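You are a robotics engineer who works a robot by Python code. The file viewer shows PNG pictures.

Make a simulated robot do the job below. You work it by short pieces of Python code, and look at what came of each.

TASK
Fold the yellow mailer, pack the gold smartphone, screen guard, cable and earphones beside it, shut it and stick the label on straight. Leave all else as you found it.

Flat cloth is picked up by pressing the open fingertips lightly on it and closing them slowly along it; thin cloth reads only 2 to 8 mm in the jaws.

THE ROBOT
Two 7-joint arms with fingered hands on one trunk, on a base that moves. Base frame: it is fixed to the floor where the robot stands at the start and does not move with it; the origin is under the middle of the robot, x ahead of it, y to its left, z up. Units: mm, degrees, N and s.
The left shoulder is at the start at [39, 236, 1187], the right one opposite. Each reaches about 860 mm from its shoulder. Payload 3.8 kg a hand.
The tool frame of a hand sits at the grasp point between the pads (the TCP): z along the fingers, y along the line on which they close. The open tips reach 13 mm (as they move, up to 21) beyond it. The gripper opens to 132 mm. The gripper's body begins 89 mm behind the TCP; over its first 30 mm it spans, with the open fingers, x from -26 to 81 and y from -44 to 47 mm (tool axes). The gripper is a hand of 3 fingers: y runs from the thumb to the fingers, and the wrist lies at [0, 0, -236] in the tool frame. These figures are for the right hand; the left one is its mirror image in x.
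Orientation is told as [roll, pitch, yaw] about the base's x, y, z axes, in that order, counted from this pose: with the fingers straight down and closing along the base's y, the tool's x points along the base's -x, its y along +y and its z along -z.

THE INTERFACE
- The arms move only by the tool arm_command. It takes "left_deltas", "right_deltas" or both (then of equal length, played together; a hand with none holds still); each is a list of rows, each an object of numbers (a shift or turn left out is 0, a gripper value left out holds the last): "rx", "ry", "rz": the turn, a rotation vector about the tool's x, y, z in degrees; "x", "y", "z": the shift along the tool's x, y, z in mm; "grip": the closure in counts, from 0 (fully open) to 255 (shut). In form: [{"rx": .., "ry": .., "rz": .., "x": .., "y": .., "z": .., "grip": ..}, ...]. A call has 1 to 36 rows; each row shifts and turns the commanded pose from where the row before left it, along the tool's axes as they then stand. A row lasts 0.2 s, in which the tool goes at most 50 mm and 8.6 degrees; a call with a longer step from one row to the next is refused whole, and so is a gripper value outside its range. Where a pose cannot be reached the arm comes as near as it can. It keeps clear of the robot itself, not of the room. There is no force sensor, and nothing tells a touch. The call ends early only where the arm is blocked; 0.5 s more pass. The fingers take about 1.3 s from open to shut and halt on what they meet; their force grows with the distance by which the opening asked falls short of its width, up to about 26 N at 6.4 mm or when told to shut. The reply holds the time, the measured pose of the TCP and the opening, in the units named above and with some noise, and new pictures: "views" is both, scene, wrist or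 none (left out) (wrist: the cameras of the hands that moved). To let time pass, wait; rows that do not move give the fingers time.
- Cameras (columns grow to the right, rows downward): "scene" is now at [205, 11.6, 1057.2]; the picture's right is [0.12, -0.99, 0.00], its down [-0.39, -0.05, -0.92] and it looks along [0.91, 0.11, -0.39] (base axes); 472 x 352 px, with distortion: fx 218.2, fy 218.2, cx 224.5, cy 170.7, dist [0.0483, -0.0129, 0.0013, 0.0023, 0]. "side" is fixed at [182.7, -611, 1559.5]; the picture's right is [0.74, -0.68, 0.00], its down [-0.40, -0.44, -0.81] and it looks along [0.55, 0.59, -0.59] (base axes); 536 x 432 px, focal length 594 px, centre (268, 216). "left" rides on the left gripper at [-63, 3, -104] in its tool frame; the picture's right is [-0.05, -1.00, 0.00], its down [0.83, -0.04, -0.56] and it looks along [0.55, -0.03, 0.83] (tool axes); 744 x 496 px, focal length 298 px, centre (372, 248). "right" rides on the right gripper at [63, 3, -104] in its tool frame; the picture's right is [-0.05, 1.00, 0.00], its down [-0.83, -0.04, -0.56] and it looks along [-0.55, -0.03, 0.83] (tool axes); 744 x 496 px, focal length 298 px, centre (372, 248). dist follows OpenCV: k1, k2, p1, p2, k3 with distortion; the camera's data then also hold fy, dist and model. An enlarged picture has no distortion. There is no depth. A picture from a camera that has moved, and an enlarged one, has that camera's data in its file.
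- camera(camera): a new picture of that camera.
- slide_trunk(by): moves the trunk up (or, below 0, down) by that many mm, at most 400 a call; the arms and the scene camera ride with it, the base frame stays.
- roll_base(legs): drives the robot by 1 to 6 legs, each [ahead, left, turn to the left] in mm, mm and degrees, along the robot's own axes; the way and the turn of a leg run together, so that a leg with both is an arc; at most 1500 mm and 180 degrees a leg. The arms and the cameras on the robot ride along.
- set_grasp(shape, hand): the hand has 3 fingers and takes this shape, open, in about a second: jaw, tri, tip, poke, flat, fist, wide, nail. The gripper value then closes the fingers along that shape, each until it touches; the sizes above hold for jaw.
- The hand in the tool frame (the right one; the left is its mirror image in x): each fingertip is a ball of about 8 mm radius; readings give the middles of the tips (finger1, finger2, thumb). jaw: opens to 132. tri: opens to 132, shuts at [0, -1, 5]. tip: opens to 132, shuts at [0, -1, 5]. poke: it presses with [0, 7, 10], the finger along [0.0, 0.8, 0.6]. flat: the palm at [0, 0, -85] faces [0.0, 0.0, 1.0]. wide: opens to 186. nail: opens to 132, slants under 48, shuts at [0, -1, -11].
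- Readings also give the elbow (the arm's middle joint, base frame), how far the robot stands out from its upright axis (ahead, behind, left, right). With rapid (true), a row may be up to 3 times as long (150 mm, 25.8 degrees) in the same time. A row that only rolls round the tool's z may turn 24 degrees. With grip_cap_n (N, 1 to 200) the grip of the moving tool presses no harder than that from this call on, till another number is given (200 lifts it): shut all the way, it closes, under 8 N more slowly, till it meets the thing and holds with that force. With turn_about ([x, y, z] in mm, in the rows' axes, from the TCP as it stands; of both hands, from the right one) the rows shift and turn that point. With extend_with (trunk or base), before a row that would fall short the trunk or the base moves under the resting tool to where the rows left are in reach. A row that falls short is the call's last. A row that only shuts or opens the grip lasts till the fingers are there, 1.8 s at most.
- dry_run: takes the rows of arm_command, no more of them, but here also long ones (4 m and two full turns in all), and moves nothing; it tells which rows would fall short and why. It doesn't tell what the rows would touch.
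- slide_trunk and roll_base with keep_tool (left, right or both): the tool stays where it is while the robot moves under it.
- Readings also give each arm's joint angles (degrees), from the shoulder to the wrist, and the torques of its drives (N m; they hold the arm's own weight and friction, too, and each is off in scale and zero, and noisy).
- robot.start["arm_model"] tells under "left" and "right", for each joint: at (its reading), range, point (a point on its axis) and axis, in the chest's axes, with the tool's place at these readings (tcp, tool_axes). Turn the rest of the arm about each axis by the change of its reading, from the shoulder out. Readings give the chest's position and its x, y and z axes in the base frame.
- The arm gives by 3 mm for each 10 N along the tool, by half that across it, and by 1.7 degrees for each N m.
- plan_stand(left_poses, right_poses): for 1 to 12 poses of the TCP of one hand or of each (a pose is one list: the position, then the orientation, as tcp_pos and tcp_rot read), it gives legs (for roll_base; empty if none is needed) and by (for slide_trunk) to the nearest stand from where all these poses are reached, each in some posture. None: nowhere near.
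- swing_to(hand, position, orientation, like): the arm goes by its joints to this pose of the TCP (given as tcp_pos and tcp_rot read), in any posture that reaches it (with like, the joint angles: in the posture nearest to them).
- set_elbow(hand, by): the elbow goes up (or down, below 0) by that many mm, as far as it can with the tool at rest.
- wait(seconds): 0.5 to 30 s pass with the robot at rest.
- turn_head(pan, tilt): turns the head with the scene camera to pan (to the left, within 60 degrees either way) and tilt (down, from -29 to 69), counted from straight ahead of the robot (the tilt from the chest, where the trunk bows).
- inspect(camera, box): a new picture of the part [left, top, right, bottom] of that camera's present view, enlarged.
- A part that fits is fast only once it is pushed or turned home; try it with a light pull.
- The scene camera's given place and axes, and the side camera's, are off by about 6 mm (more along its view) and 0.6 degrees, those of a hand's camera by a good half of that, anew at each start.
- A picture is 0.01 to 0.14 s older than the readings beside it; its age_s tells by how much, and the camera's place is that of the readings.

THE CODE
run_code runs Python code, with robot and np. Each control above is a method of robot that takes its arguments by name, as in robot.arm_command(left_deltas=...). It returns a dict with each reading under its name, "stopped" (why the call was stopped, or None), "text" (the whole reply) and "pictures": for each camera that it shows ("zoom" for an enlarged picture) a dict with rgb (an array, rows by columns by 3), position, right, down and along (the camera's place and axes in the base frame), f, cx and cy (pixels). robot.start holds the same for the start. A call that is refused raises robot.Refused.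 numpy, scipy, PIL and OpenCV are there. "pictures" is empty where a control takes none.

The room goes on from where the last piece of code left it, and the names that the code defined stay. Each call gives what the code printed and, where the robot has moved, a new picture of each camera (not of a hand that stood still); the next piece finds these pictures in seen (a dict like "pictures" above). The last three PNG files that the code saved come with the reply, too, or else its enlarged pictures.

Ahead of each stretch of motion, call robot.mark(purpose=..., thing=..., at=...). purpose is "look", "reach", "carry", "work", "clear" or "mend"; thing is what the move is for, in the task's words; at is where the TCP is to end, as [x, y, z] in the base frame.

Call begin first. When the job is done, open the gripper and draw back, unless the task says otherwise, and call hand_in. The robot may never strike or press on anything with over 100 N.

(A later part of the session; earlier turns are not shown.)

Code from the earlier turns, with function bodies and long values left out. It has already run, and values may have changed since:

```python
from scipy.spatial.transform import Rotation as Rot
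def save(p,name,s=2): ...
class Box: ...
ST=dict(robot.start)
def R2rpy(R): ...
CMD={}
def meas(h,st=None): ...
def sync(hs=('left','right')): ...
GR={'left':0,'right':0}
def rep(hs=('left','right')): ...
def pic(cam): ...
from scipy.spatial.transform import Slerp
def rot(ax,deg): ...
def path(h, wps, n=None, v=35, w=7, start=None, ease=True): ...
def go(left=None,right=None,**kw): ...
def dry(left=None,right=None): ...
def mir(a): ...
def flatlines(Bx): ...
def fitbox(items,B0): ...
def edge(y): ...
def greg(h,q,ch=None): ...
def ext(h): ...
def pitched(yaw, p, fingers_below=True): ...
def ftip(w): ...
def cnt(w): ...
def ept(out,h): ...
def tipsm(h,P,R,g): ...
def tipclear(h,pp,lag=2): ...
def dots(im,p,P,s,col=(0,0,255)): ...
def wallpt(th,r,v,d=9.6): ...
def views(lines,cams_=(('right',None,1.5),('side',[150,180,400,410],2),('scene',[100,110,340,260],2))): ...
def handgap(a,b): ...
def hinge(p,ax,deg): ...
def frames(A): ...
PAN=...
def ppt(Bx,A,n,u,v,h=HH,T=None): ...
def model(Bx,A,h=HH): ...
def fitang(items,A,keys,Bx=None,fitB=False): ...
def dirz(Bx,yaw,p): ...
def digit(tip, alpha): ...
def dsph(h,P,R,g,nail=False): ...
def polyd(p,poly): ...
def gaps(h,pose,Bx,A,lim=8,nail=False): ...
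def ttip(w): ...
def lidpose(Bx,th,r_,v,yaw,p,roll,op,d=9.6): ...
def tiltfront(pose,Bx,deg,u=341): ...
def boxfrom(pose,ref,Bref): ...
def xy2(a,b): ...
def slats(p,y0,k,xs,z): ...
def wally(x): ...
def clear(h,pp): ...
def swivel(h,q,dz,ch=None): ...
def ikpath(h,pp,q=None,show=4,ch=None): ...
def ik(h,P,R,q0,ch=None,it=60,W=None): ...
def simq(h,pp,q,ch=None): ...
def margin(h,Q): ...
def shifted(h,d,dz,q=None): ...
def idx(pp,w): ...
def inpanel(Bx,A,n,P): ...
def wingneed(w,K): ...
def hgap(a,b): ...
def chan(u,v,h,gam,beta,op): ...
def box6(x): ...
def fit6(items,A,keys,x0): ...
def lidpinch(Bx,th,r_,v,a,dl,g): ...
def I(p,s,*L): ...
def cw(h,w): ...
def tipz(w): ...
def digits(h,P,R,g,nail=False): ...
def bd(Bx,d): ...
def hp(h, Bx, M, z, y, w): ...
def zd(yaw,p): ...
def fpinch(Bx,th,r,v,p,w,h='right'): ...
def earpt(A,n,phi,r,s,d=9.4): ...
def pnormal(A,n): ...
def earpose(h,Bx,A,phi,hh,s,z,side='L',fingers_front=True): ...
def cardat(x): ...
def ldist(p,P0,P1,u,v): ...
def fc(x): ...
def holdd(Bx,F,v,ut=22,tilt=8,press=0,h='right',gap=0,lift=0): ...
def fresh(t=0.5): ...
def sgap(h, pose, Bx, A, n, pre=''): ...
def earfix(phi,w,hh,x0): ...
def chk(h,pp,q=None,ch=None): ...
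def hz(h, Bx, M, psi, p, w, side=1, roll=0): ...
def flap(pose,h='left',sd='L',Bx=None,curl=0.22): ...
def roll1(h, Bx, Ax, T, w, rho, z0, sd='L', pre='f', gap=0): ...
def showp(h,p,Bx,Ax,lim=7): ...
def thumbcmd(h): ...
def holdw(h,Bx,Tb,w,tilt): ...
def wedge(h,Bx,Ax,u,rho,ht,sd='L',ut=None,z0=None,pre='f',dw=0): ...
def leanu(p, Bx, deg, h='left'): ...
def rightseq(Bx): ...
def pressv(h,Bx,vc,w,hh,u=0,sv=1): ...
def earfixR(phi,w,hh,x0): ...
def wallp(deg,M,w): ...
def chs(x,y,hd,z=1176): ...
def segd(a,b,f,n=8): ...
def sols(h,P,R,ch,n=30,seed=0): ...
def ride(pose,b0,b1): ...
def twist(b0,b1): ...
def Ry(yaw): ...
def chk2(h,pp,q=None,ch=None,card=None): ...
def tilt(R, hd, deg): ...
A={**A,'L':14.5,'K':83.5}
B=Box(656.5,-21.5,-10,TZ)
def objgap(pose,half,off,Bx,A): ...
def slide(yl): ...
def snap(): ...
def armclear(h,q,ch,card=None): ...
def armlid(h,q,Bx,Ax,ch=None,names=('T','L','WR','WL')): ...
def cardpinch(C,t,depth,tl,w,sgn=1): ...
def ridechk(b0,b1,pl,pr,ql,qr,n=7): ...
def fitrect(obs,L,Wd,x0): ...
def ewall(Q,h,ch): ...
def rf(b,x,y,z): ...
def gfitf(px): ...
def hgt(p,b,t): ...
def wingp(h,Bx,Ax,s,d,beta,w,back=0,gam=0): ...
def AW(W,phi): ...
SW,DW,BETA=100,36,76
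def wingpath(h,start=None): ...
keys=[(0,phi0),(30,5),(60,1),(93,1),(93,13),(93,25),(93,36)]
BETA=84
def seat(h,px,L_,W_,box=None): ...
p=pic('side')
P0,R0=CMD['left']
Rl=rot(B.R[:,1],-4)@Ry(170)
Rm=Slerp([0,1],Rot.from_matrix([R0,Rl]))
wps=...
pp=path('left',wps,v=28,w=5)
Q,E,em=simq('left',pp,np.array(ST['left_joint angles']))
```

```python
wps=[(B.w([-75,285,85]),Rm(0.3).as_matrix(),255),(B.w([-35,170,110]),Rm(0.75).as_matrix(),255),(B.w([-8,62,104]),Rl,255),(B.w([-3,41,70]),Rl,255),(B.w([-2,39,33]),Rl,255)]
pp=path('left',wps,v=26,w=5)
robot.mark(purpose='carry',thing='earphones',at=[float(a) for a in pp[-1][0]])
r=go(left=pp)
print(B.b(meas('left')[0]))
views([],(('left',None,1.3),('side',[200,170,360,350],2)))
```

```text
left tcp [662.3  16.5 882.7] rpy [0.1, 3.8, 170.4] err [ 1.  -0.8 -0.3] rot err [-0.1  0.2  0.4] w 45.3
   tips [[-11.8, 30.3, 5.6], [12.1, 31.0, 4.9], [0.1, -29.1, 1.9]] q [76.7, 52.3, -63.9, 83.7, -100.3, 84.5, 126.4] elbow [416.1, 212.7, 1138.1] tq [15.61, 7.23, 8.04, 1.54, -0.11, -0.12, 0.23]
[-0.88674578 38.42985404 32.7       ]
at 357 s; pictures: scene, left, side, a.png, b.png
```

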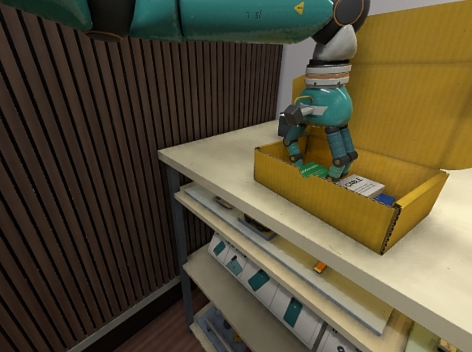

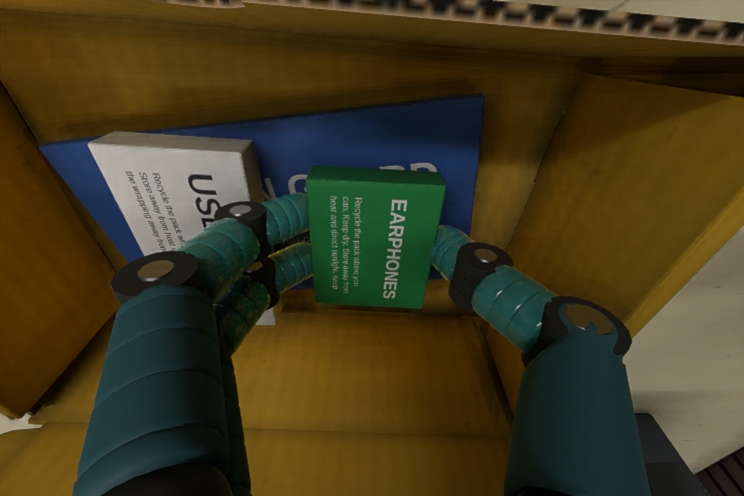

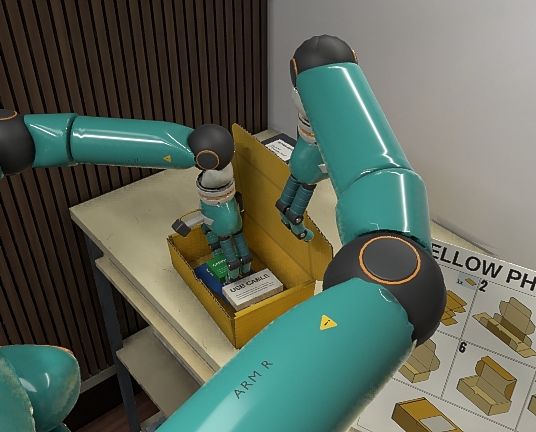

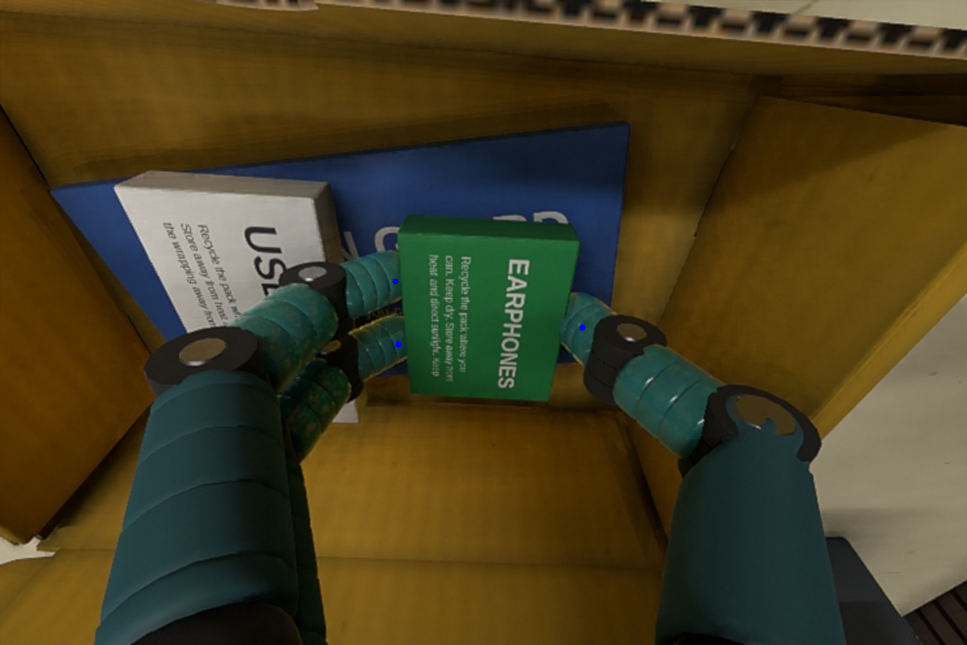

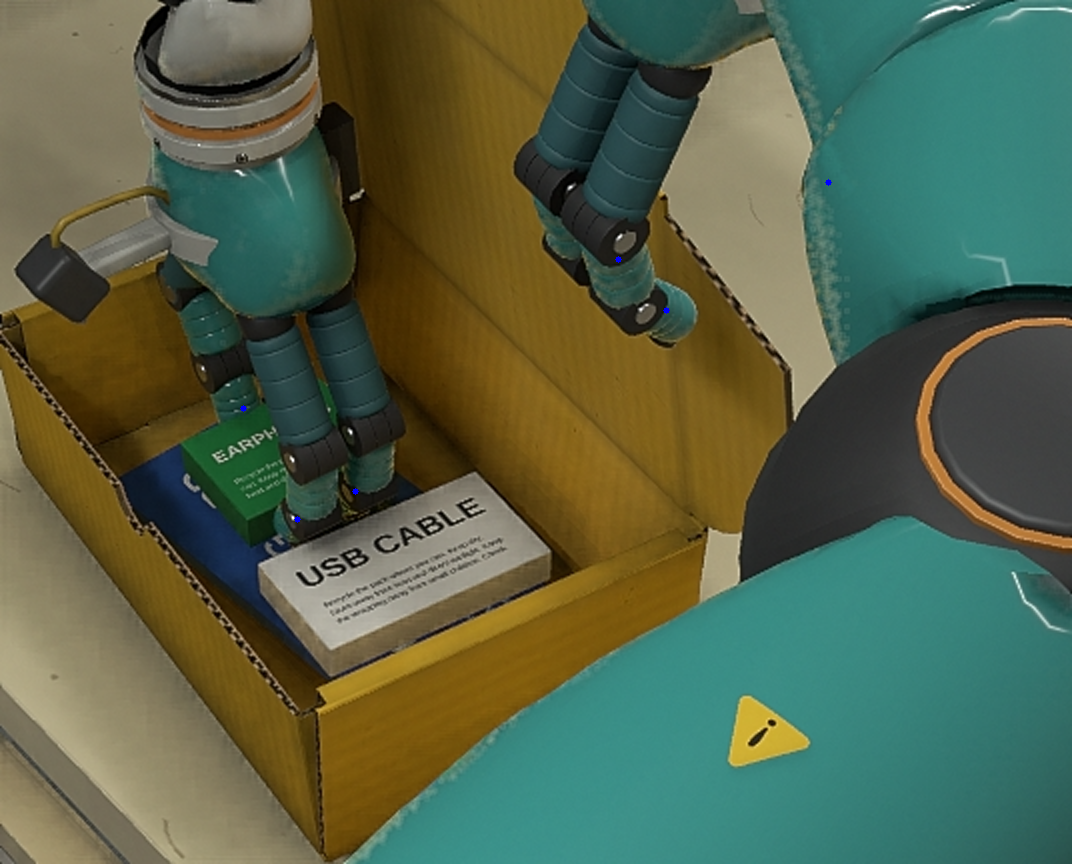

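```python
print(SW,DW,BETA,keys)
preL=wingp('left',B,AW(0,8),100,36,84,50,back=52)
gL=wingp('left',B,AW(0,8),100,36,84,50)
print(np.round(B.b(preL[0])),np.round(R2rpy(preL[1])),np.round(B.b(gL[0])))
P0,R0=CMD['left']
Rm=Slerp([0,1],Rot.from_matrix([R0,preL[1]]))
g60=cw('left',59)
st=(P0,R0,g60)
wps=[(B.w([-4,39,75]),R0,g60),(B.w([-10,60,135]),Rm(0.12).as_matrix(),g60),(B.w([0,125,205]),Rm(0.55).as_matrix(),cw('left',52)),(preL[0]+B.R@np.array([-25,12,8]),Rm(0.92).as_matrix(),preL[2]),preL]
pp=path('left',wps,v=40,w=7.5,start=st)
print(len(pp))
chk2('left',pp)
for p_ in pp:
    print(np.round(B.b(p_[0])),np.round(R2rpy(p_[1])),gaps('left',p_,B,A,25),hgap(p_,(*CMD['right'],GR['right'])))
Q,E,em=simq('left',pp,np.array(ST['left_joint angles']))
print(ewall(Q,'left',None),[armlid('left',q,B,A) for q in Q])
dry(left=pp)
```

```text
100 36 84 [(0, 8.0), (30, 5), (60, 1), (93, 1), (93, 13), (93, 25), (93, 36)]
[ 57. 146. 224.] [-8.  6. 79.] [ 64. 141. 173.]
16
left n 16 err 0.0 margin (16, 6) arm-card [199, 199, 199, 199, 199, 199, 199, 199, 199, 199, 199, 199, 199, 199, 199, 199] q [ 94.  55. -57.  53. -90.  97.   8.] elbow [ 428.  200. 1228.]
[-3. 39. 57.] [  0.   4. 170.] {'L': (25, 'body'), 'T': (25, 'body'), 'EKL': (23, 'th dist'), 'EFL': (20, 'th dist'), 'SL': (17, 'th mid'), 'S1L': (12, 'th mid'), 'S2L': (12, 'th mid')} 112
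[-5. 40. 84.] [ -0.   4. 168.] {'L': (24, 'body'), 'T': (23, 'body'), 'S1L': (24, 'th dist'), 'S2L': (24, 'th dist')} 111
[ -8.  50. 116.] [ -0.   5. 163.] {'T': (23, 'body')} 119
[-10.  63. 140.] [ -1.   5. 157.] {'T': (24, 'body')} 126
[-11.  75. 157.] [ -1.   5. 151.] {} 138
[-10.  88. 171.] [ -2.   6. 144.] {} 152
[ -8. 101. 184.] [ -2.   6. 137.] {} 167
[ -5. 113. 194.] [ -3.   7. 129.] {} 183
[ -1. 123. 203.] [ -4.   7. 122.] {} 198
[  3. 132. 211.] [ -5.   7. 115.] {} 204
[  7. 140. 219.] [ -5.   7. 108.] {} 211
[ 13. 148. 226.] [ -6.   7. 101.] {} 218
[ 20. 154. 230.] [-7.  7. 95.] {} 223
[ 28. 157. 232.] [-7.  6. 89.] {} 227
[ 40. 156. 231.] [-8.  6. 84.] {} 225
[ 57. 146. 224.] [-8.  6. 79.] {} 215
112 [31, 31, 41, 56, 68, 79, 89, 99, 109, 117, 125, 132, 137, 138, 134, 122]
every row is in reach
left fingertips at the last pose, as now bent (base frame): [[712.0, 129.0, 1065.0], [707.0, 105.0, 1067.0], [768.0, 107.0, 1076.0]]
at 357 s; pictures: scene, side
```

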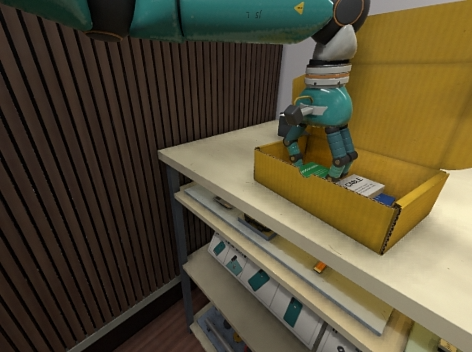

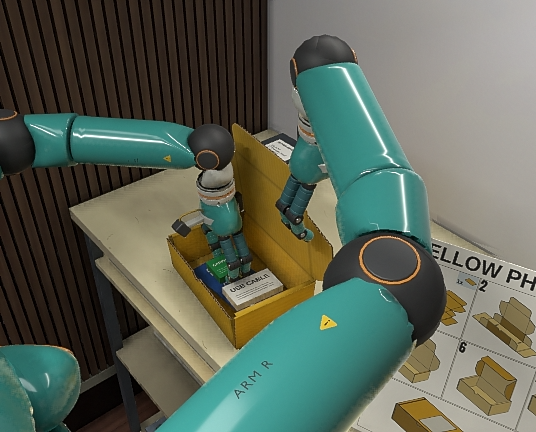

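```python
robot.mark(purpose='clear',thing='earphones',at=[float(a) for a in pp[1][0]])
r=go(left=[(P0,R0,g60)])
if ST['left_opening'] if 'left_opening' in ST else False: pass
print([k for k in ST.keys()][:40])
```

```text
left tcp [662.3  16.4 882.8] rpy [0.1, 3.9, 170.4] err [ 1.  -0.9 -0.2] rot err [-0.1  0.1  0.4] w 59.0
   tips [[-12.4, 37.7, 4.9], [11.8, 37.3, 4.6], [0.1, -37.9, 3.9]] q [76.7, 52.3, -63.9, 83.7, -100.3, 84.5, 126.3] elbow [416.1, 212.7, 1138.1] tq [16.14, 7.55, 7.89, 1.38, -0.03, 0.0, 0.19]
['stopped', 'text', 't', 'left_tcp_pos', 'left_tcp_rot', 'left_width', 'left_shape', 'left_fingertips', 'left_joint angles', 'left_joint torques', 'left_elbow', 'right_tcp_pos', 'right_tcp_rot', 'right_width', 'right_shape', 'right_fingertips', 'right_joint angles', 'right_joint torques', 'right_elbow', 'trunk travel left (down, up)', 'robot x, y, heading', 'stands out', 'chest position', 'chest axes', 'head pan, tilt', 'pictures', 'arm_model', "left joints allow a turn about the tool's z of", "right joints allow a turn about the tool's z of", 'stopped in row 19 (left hand)', 'taken', 'cut short']
at 358 s; pictures: scene, left, side
```

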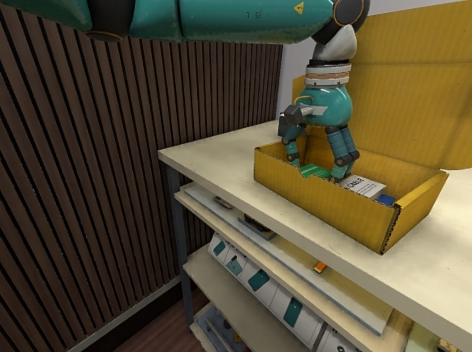

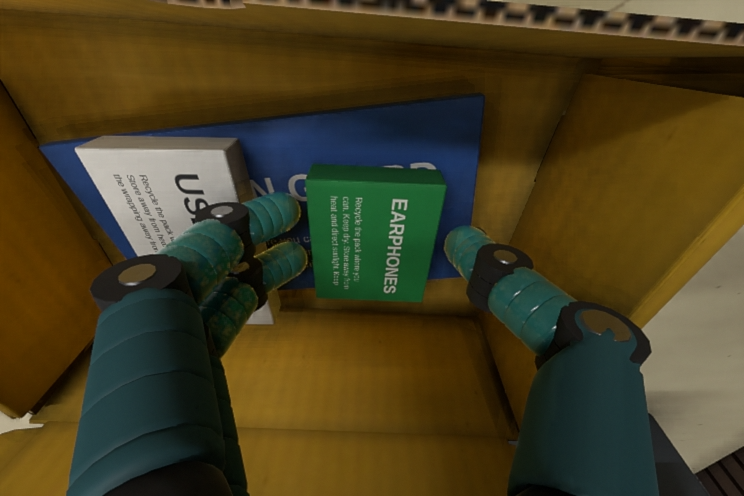

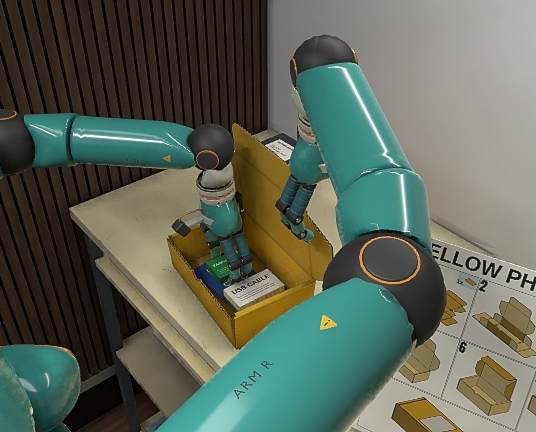

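```python
robot.mark(purpose='reach',thing='left wing of the yellow mailer lid',at=[float(a) for a in preL[0]])
r=go(left=pp)
views(model(B,A),(('left',None,1.3),('right',None,1.3),('side',[150,100,450,400],2)))
```

```text
left tcp [ 738.1  113.5 1074.4] rpy [-7.9, 5.7, 79.3] err [-0.   0.7 -0. ] rot err [0.3 0.1 0.1] w 51.6
   tips [[-11.6, 33.3, 4.4], [11.7, 32.5, 6.0], [-0.5, -34.9, 3.8]] q [93.9, 55.0, -56.7, 52.5, -90.7, 97.5, 7.9] elbow [428.4, 198.1, 1227.1] tq [16.76, 7.23, 6.57, 1.43, -0.01, -0.17, 0.22]
at 362 s; pictures: scene, left, side, a.png, b.png, c.png
```

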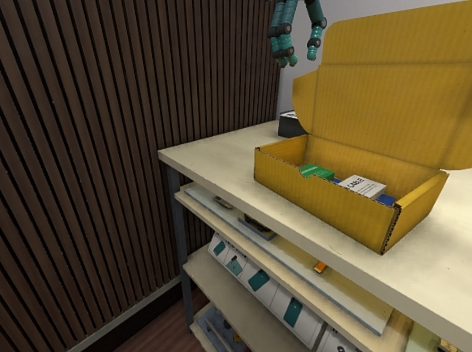

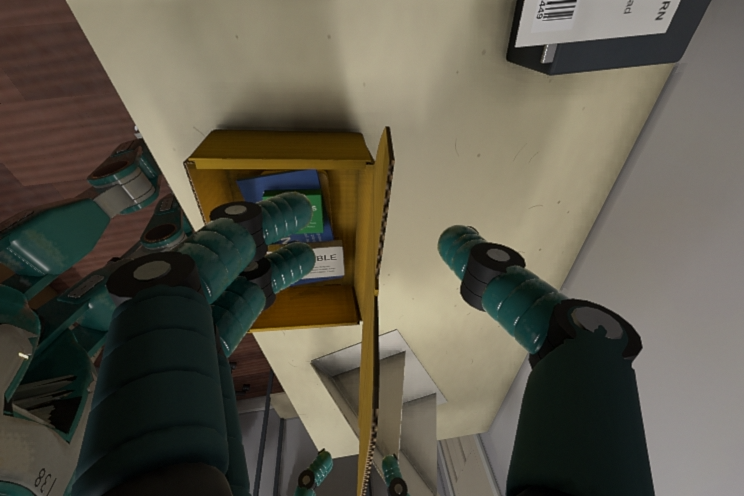

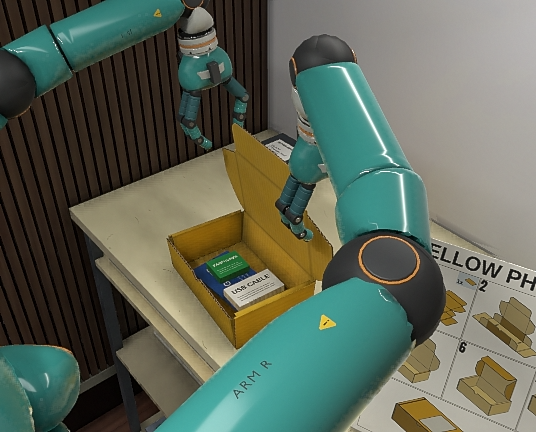

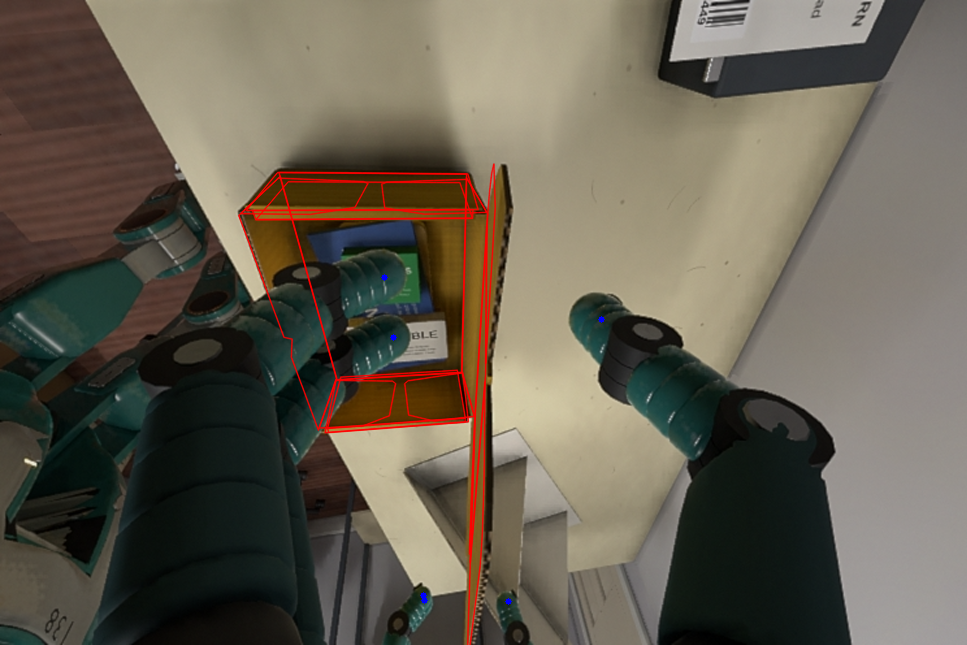

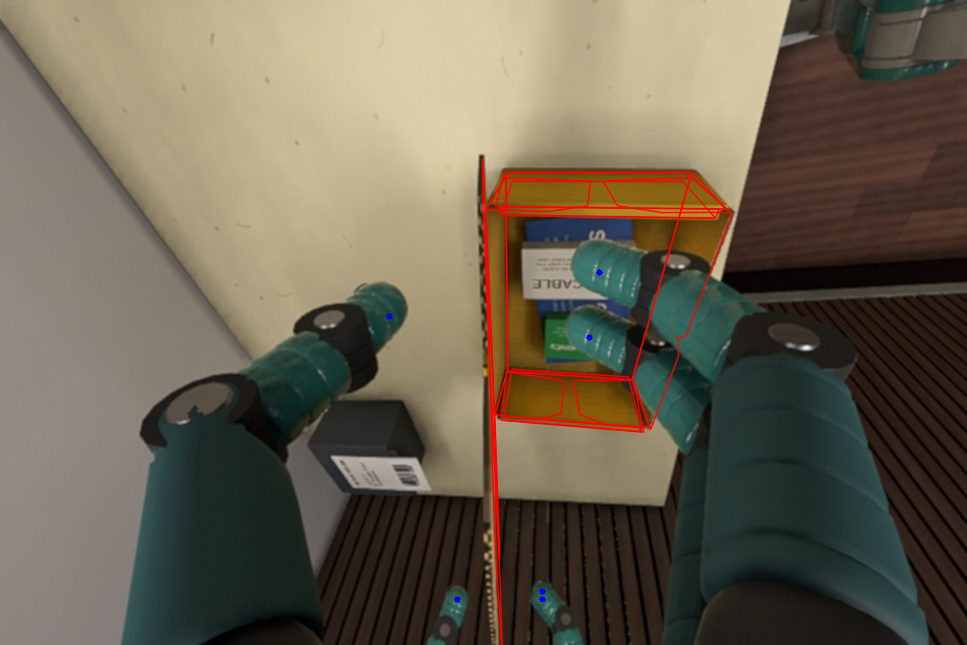

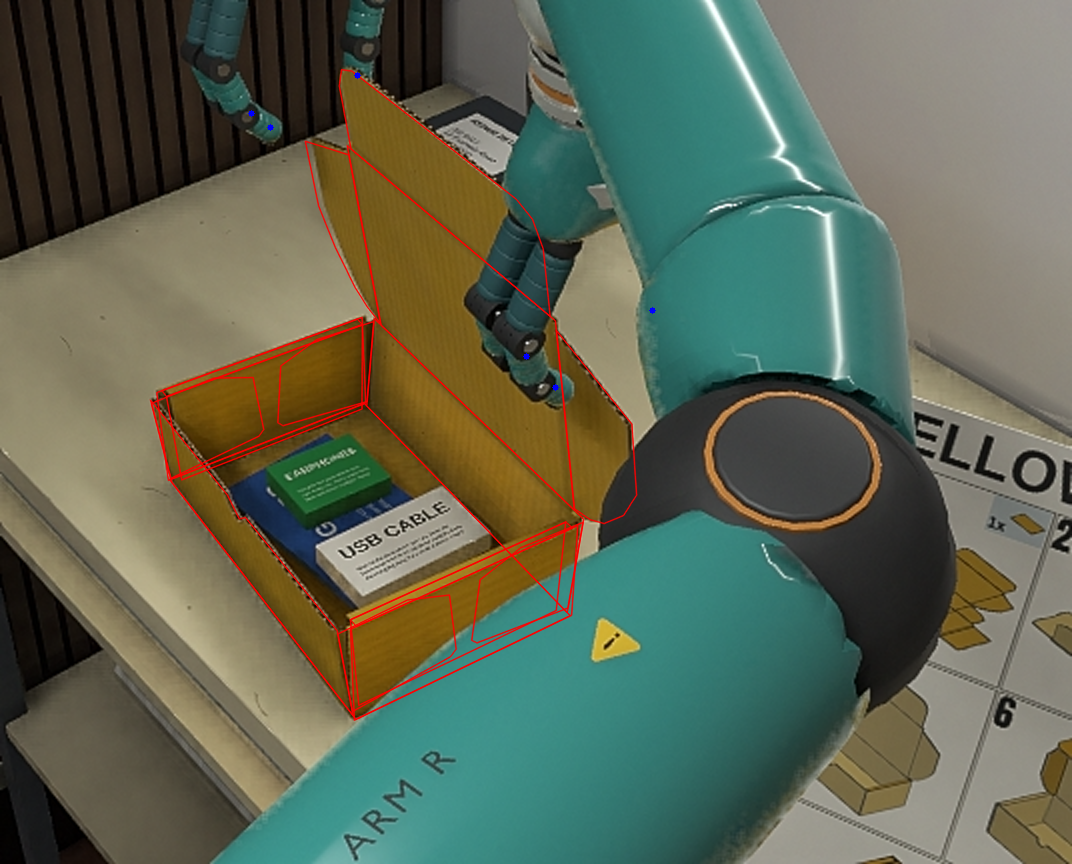

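```python
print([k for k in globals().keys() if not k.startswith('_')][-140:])
def AW2(WL,WR,phi): return {**A,'WL':WL,'WR':WR,'L':phi+90-A['K']}
A1=AW2(-2,0,7.3)
gl=wingp('left',B,A1,SW,DW,BETA,24);gr=wingp('right',B,A1,SW,DW,BETA,24)
dl=path('left',[gl],n=4);dr=path('right',[gr],n=4)
for h,d_ in (('left',dl),('right',dr)):
    for p_ in d_: print(h,np.round(B.b(p_[0])),gaps(h,p_,B,A1,15))
seq=[(0,7.3),(30,5),(60,1),(93,1),(93,13),(93,25),(93,36),(93,44)]
for W_,ph in seq:
    Ax=AW(W_,ph)
    a=wingp('left',B,Ax,SW,DW,BETA,0);b=wingp('right',B,Ax,SW,DW,BETA,0)
    print(W_,ph,np.round(R2rpy(a[1])),np.round(R2rpy(b[1])),{k:v for k,v in gaps('left',a,B,Ax,12).items() if k!='WL'},{k:v for k,v in gaps('right',b,B,Ax,12).items() if k!='WR'},hgap(a,b))
for h,d_ in (('left',dl),('right',dr)):
    pp_=d_+path(h,[wingp(h,B,AW(W_,ph),SW,DW,BETA,0) for W_,ph in seq],start=d_[-1])
    chk2(h,pp_)
```

```text
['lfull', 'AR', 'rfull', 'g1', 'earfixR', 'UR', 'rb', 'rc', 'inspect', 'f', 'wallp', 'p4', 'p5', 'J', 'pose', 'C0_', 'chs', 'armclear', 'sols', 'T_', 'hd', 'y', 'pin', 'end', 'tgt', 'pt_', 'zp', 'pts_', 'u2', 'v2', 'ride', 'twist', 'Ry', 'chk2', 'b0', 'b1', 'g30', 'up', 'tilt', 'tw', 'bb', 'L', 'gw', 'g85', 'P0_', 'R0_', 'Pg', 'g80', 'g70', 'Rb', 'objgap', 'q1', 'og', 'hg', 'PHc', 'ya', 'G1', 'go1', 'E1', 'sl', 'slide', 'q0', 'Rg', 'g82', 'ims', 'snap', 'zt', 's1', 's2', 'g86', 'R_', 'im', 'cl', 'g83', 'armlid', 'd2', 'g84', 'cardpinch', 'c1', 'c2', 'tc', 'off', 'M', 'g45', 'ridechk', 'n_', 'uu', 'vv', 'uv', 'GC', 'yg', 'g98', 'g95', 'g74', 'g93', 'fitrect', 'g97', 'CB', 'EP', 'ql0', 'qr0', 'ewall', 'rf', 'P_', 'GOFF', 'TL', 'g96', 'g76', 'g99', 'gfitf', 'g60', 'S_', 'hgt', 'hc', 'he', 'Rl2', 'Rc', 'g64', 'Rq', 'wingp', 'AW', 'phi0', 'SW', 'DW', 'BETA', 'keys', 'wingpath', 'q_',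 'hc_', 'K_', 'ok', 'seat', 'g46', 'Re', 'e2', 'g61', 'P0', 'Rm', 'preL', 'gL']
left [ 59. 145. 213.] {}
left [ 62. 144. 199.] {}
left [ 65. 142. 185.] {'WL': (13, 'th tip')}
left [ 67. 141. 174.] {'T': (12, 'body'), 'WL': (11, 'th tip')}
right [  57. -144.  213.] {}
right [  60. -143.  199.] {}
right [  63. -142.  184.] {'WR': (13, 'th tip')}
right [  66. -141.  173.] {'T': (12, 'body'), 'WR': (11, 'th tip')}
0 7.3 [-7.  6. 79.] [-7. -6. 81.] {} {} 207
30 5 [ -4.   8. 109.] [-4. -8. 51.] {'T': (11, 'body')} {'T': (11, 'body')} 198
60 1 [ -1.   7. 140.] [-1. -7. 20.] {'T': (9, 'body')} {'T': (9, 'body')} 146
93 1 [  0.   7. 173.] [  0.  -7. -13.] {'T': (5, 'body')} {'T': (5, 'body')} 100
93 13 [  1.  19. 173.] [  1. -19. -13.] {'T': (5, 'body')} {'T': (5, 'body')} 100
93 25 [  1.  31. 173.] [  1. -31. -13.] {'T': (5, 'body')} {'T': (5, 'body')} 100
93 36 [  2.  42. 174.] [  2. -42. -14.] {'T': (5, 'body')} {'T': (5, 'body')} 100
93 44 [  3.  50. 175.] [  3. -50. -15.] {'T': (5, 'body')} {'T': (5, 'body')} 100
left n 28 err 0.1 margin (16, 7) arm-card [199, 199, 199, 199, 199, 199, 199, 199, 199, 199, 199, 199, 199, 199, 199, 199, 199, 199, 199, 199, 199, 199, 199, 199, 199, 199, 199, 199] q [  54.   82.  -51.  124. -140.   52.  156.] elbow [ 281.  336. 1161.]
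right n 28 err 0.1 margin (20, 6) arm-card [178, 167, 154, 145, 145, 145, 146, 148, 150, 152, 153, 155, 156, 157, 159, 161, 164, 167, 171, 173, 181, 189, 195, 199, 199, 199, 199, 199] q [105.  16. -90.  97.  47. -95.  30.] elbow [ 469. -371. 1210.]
at 362 s; pictures: none, as the robot has not moved
```

```python
gl0=wingp('left',B,A1,SW,DW,BETA,0);gr0=wingp('right',B,A1,SW,DW,BETA,0)
robot.mark(purpose='reach',thing='both wings of the yellow mailer lid',at=[float(a) for a in gl0[0]])
dl=path('left',[(gl0[0],gl0[1],cw('left',24))],n=4)+[(gl0[0],gl0[1],255)];dr=path('right',[(gr0[0],gr0[1],cw('right',24))],n=4)+[(gr0[0],gr0[1],255)]
r=go(left=dl,right=dr)
views(model(B,A1),(('left',None,1.3),('right',None,1.3),('side',[150,100,450,400],2)))
```

```text
left tcp [ 747.9  104.8 1024.1] rpy [-7.4, 5.6, 77.4] err [ 1.2 -0.9  0.6] rot err [ 0.1 -0.1  0.2] w 0.7
   tips [[-12.6, 5.6, 4.9], [11.4, 6.1, 3.7], [0.8, -7.7, 3.1]] q [90.0, 52.5, -57.7, 51.6, -91.7, 93.0, 5.7] elbow [432.5, 193.7, 1204.5] tq [18.5, 7.97, 6.64, 1.39, 0.01, -0.05, 0.18]
right tcp [ 697.2 -172.7 1022.8] rpy [-7.3, -6.1, 80.9] err [ 0.7 -1.  -0.6] rot err [0.2 0.  0.1] w 0.0
   tips [[11.9, 6.8, 5.3], [-12.4, 8.3, 4.5], [-0.5, -6.1, 3.2]] q [102.3, 24.7, -67.2, 59.6, 86.1, -88.8, -114.2] elbow [476.4, -422.0, 1217.1] tq [18.28, 5.32, 6.14, -0.44, -0.28, 0.02, 0.11]
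at 365 s; pictures: scene, right, left, side, a.png, b.png, c.png
```

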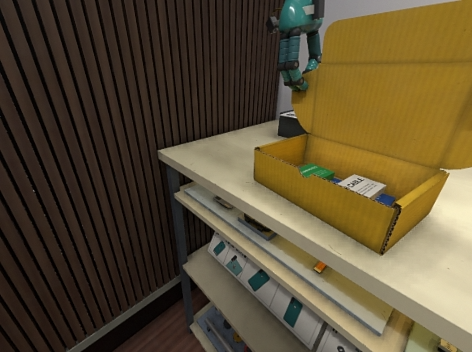

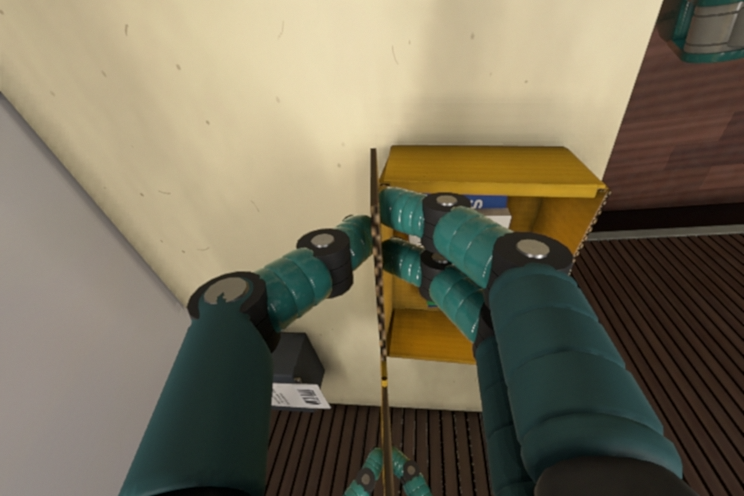

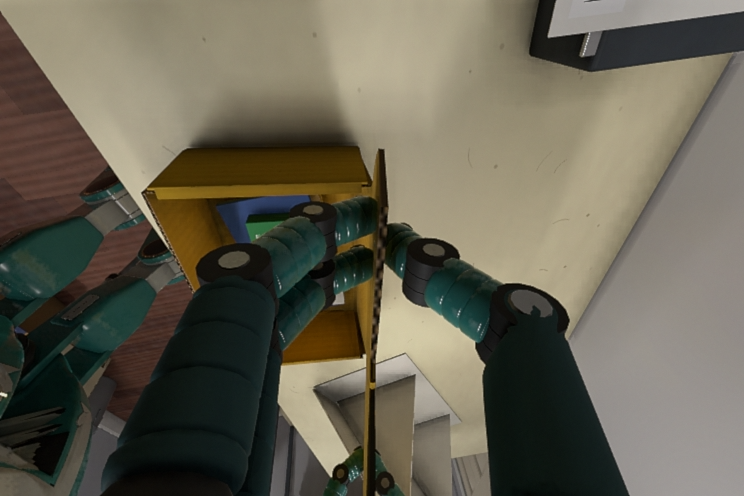

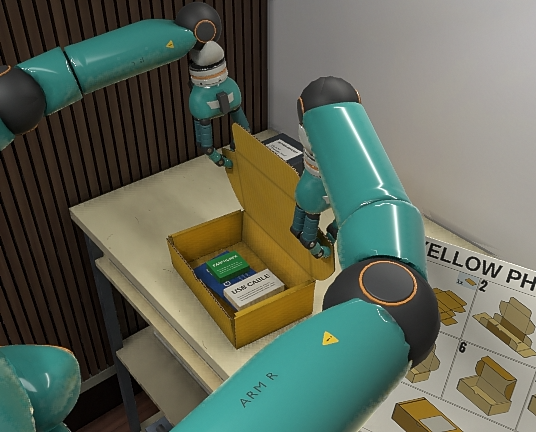

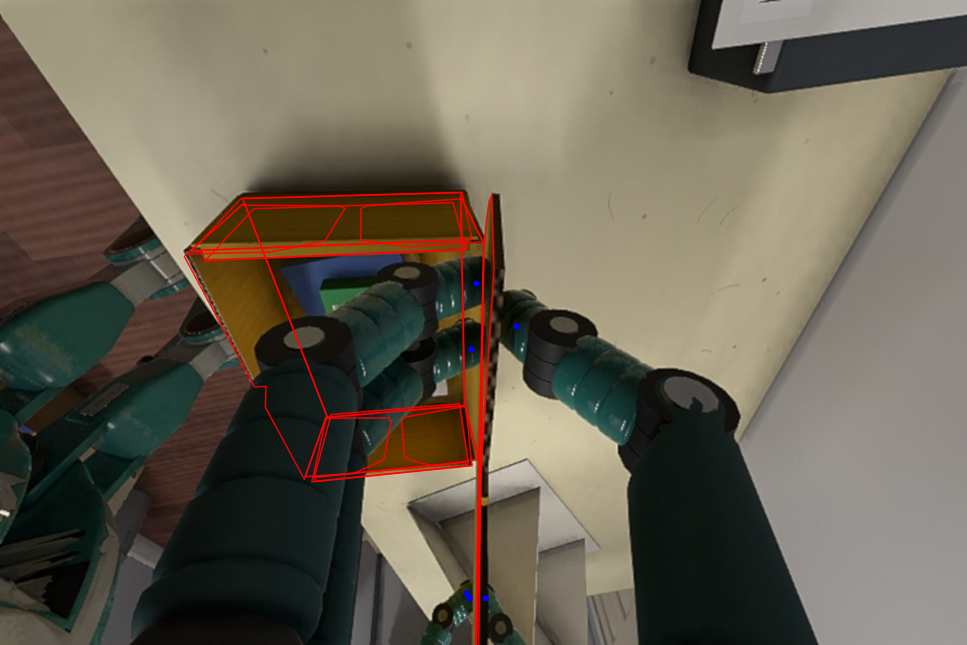

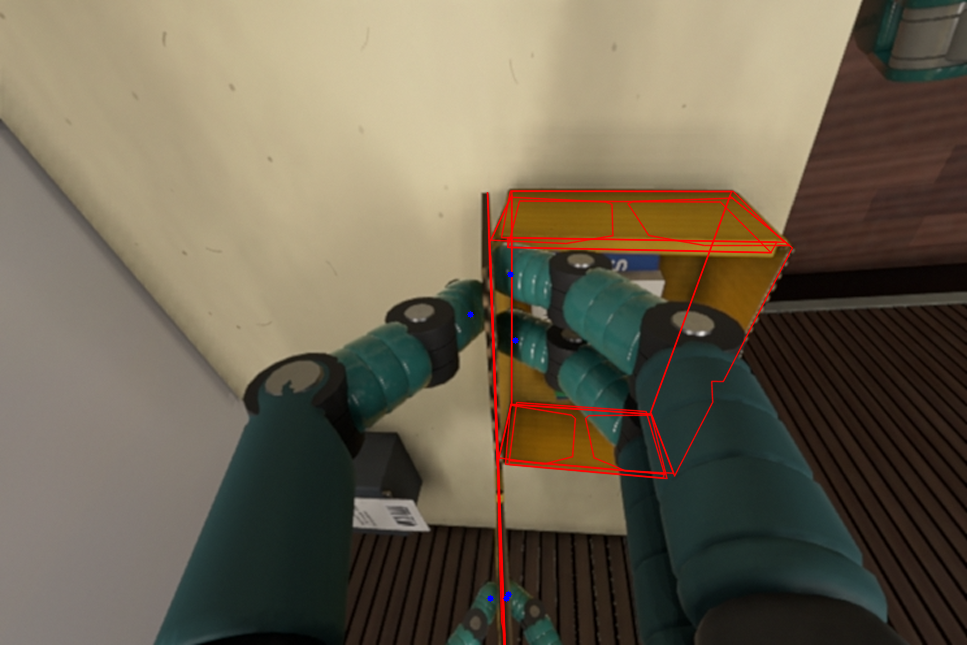

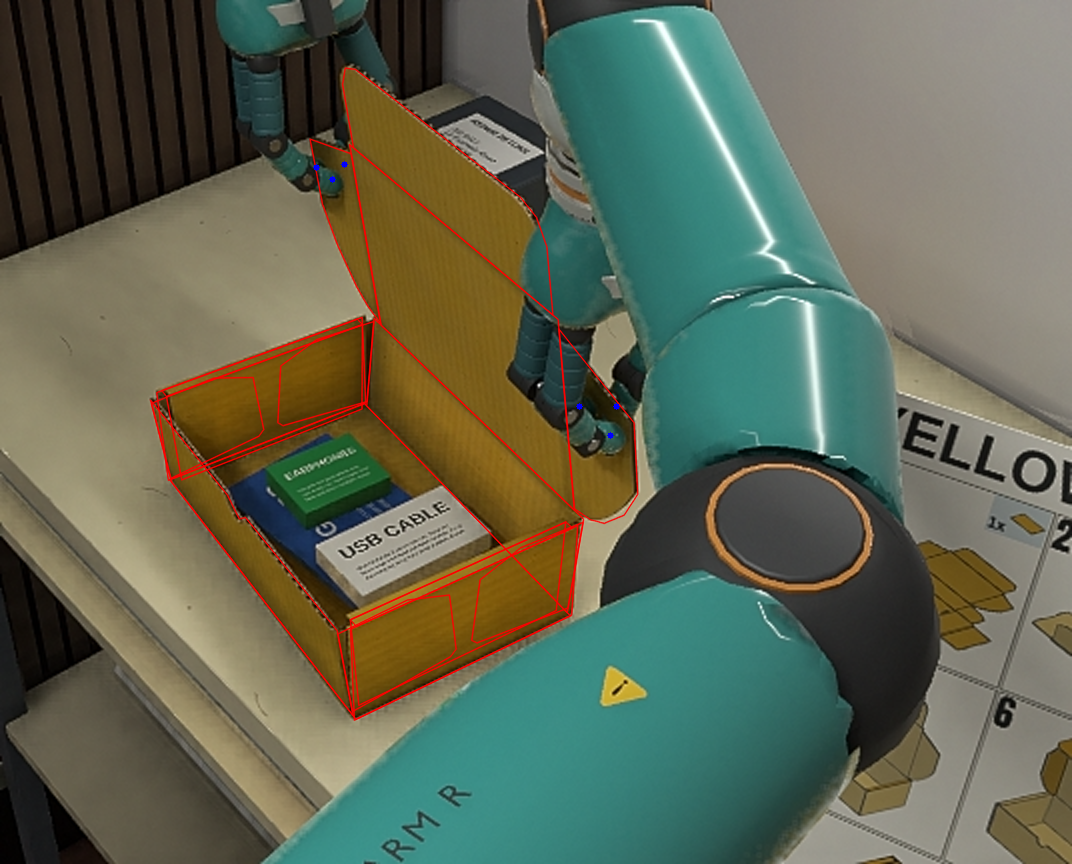

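```python
def easef(n):
    s=np.arange(1,n+1)/n; return 0.65*s+0.35*(3*s*s-2*s**3)
Ws=93*easef(16);phs=np.interp(Ws,[0,30,60,93],[7.3,5,1.5,2])
pl=[wingp('left',B,AW2(W_-2*(1-W_/93),W_,ph),SW,DW,BETA,0) for W_,ph in zip(Ws,phs)]
pr=[wingp('right',B,AW2(W_,W_,ph),SW,DW,BETA,0) for W_,ph in zip(Ws,phs)]
dry(left=pl,right=pr)
robot.mark(purpose='work',thing='fold both wings of the yellow mailer lid inward',at=[float(a) for a in pl[-1][0]])
r=go(left=pl,right=pr)
views(model(B,AW(93,2)),(('left',None,1.3),('right',None,1.3),('scene',[200,0,472,270],2)))
```

```text
every row is in reach
left fingertips at the last pose, as now bent (base frame): [[702.0, 69.0, 1017.0], [725.0, 65.0, 1021.0], [715.0, 81.0, 1020.0]]
right fingertips at the last pose, as now bent (base frame): [[668.0, -121.0, 1016.0], [691.0, -126.0, 1020.0], [676.0, -136.0, 1020.0]]
left tcp [ 713.9   72.8 1022.7] rpy [0.1, 7.7, 173.2] err [ 1.4 -0.  -0.2] rot err [0.  0.3 0.2] w 0.2
   tips [[-12.6, 5.6, 4.9], [11.4, 6.1, 3.7], [0.8, -7.7, 3.1]] q [87.8, 56.4, -58.2, 71.8, -95.5, 93.9, 116.5] elbow [420.2, 215.9, 1201.7] tq [17.52, 6.58, 8.56, 1.98, 0.49, -0.22, 0.13]
right tcp [ 678.7 -131.1 1022.5] rpy [0.1, -7.8, -13.1] err [ 1.9 -1.8 -0.4] rot err [ 0.   0.2 -0.1] w 0.0
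   tips [[11.9, 6.8, 5.3], [-12.3, 6.9, 4.4], [-0.3, -6.9, 2.8]] q [106.4, 14.2, -68.9, 50.2, 84.1, -93.6, -19.1] elbow [465.5, -360.3, 1223.8] tq [18.53, 4.9, 5.92, 0.13, -0.01, 0.37, 0.09]
at 369 s; pictures: scene, right, left, side, a.png, b.png, c.png
```

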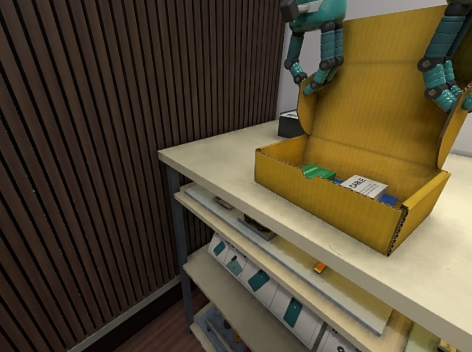

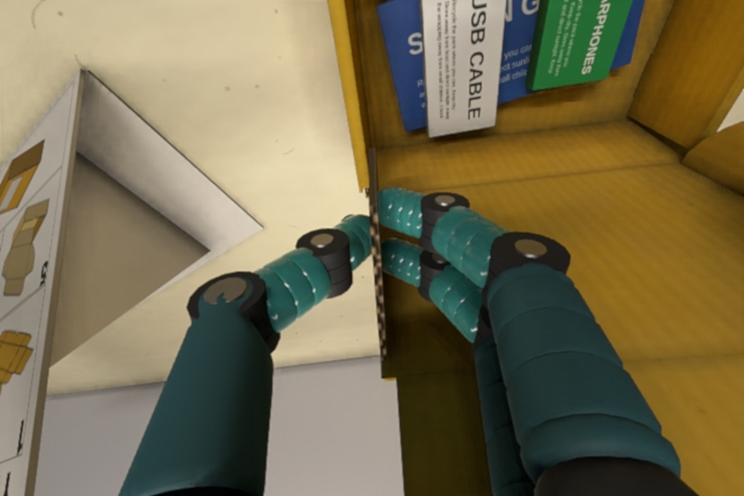

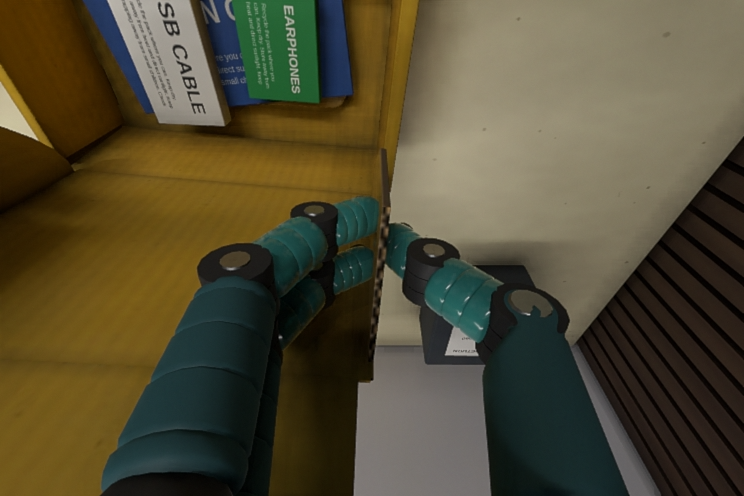

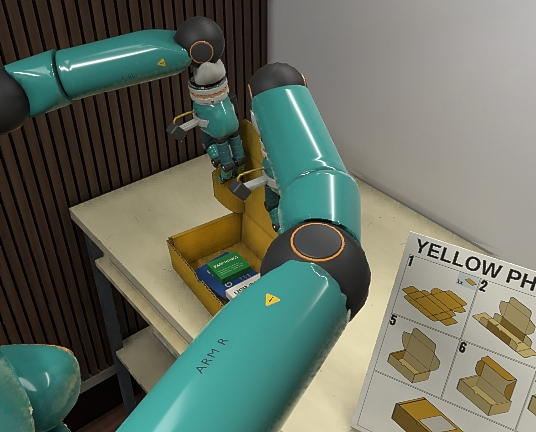

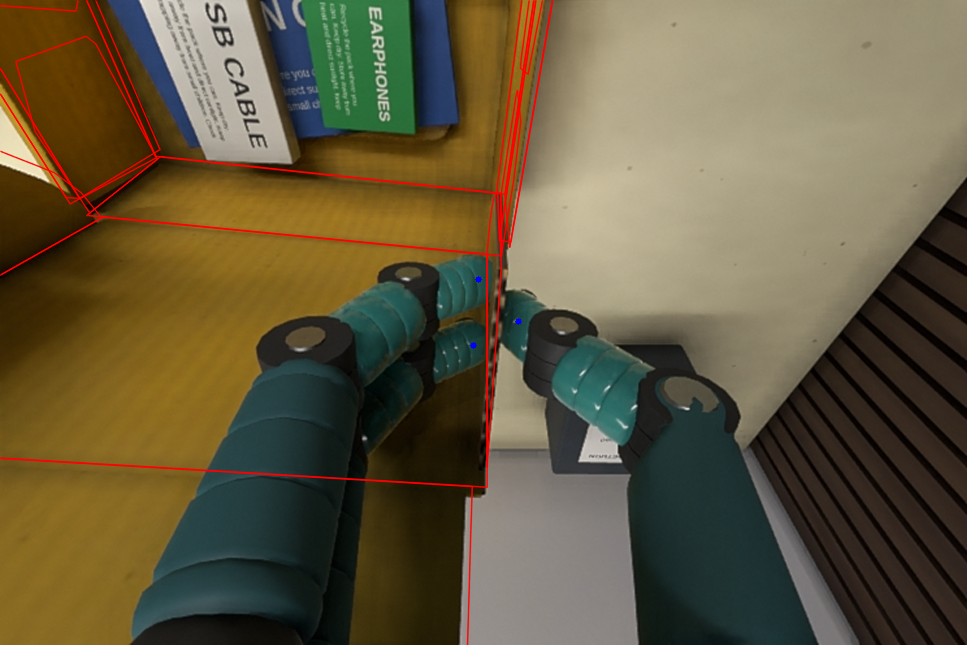

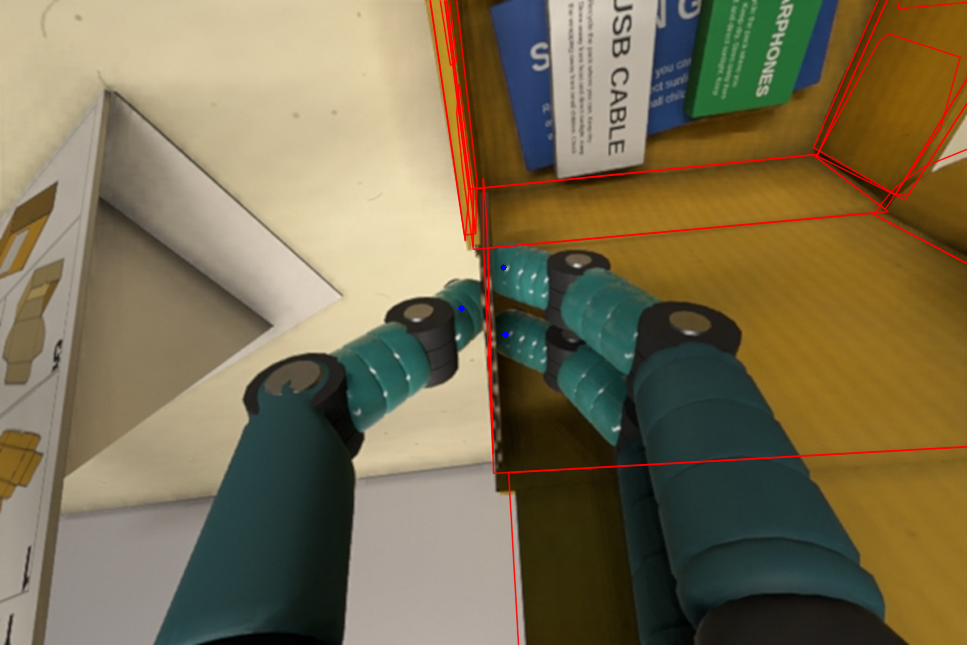

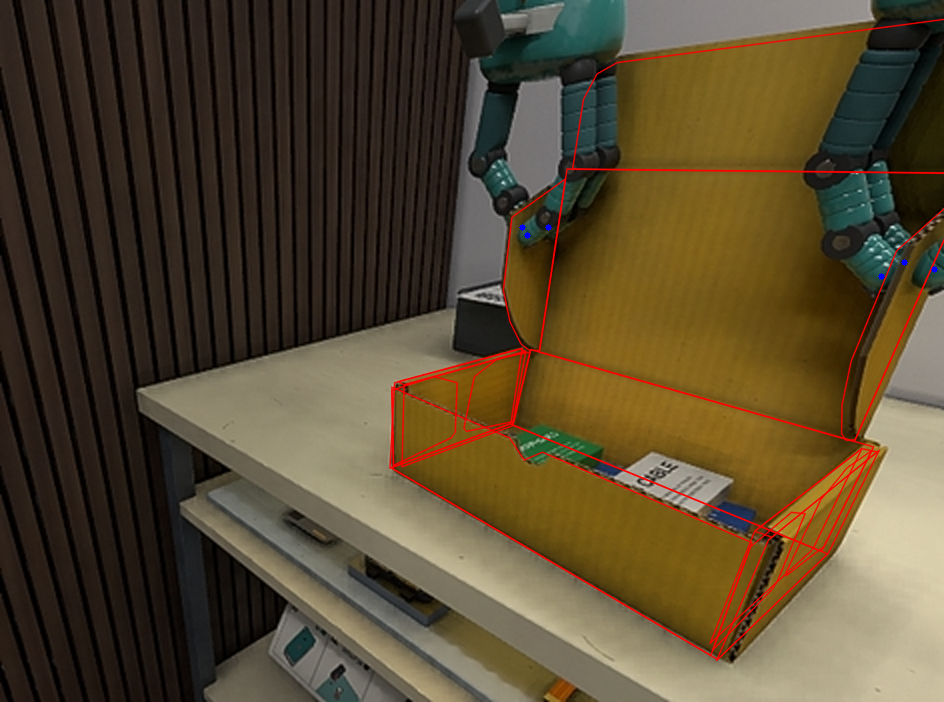

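```python
e=easef(9)
phs=2+(40-2)*e;Ws=np.interp(phs,[2,10,30,40],[93,96,96,94])
pl=[wingp('left',B,AW2(W_,W_,ph),SW,DW,BETA,0) for W_,ph in zip(Ws,phs)]
pr=[wingp('right',B,AW2(W_,W_,ph),SW,DW,BETA,0) for W_,ph in zip(Ws,phs)]
Q,E,em=simq('left',pl,np.array(ST['left_joint angles']));print(ewall(Q,'left',None),margin('left',Q),np.round(E[-1]))
Q,E,em=simq('right',pr,np.array(ST['right_joint angles']));print(margin('right',Q),np.round(E[-1]),min(armclear('right',q) for q in Q))
dry(left=pl,right=pr)
```

```text
38 (20, 7) [ 292.  331. 1170.]
Traceback (most recent call last):
  File "code242", line 6, in <module>
    Q,E,em=simq('right',pr,np.array(ST['right_joint angles']));print(margin('right',Q),np.round(E[-1]),min(armclear('right',q) for q in Q))
                                                                                                       ~~~^^^^^^^^^^^^^^^^^^^^^^^^^^^^^^^^
  File "code242", line 6, in <genexpr>
    Q,E,em=simq('right',pr,np.array(ST['right_joint angles']));print(margin('right',Q),np.round(E[-1]),min(armclear('right',q) for q in Q))
                                                                                                           ~~~~~~~~^^^^^^^^^^^
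TypeError: armclear() missing 1 required positional argument: 'ch'
at 369 s; pictures: none, as the robot has not moved
```

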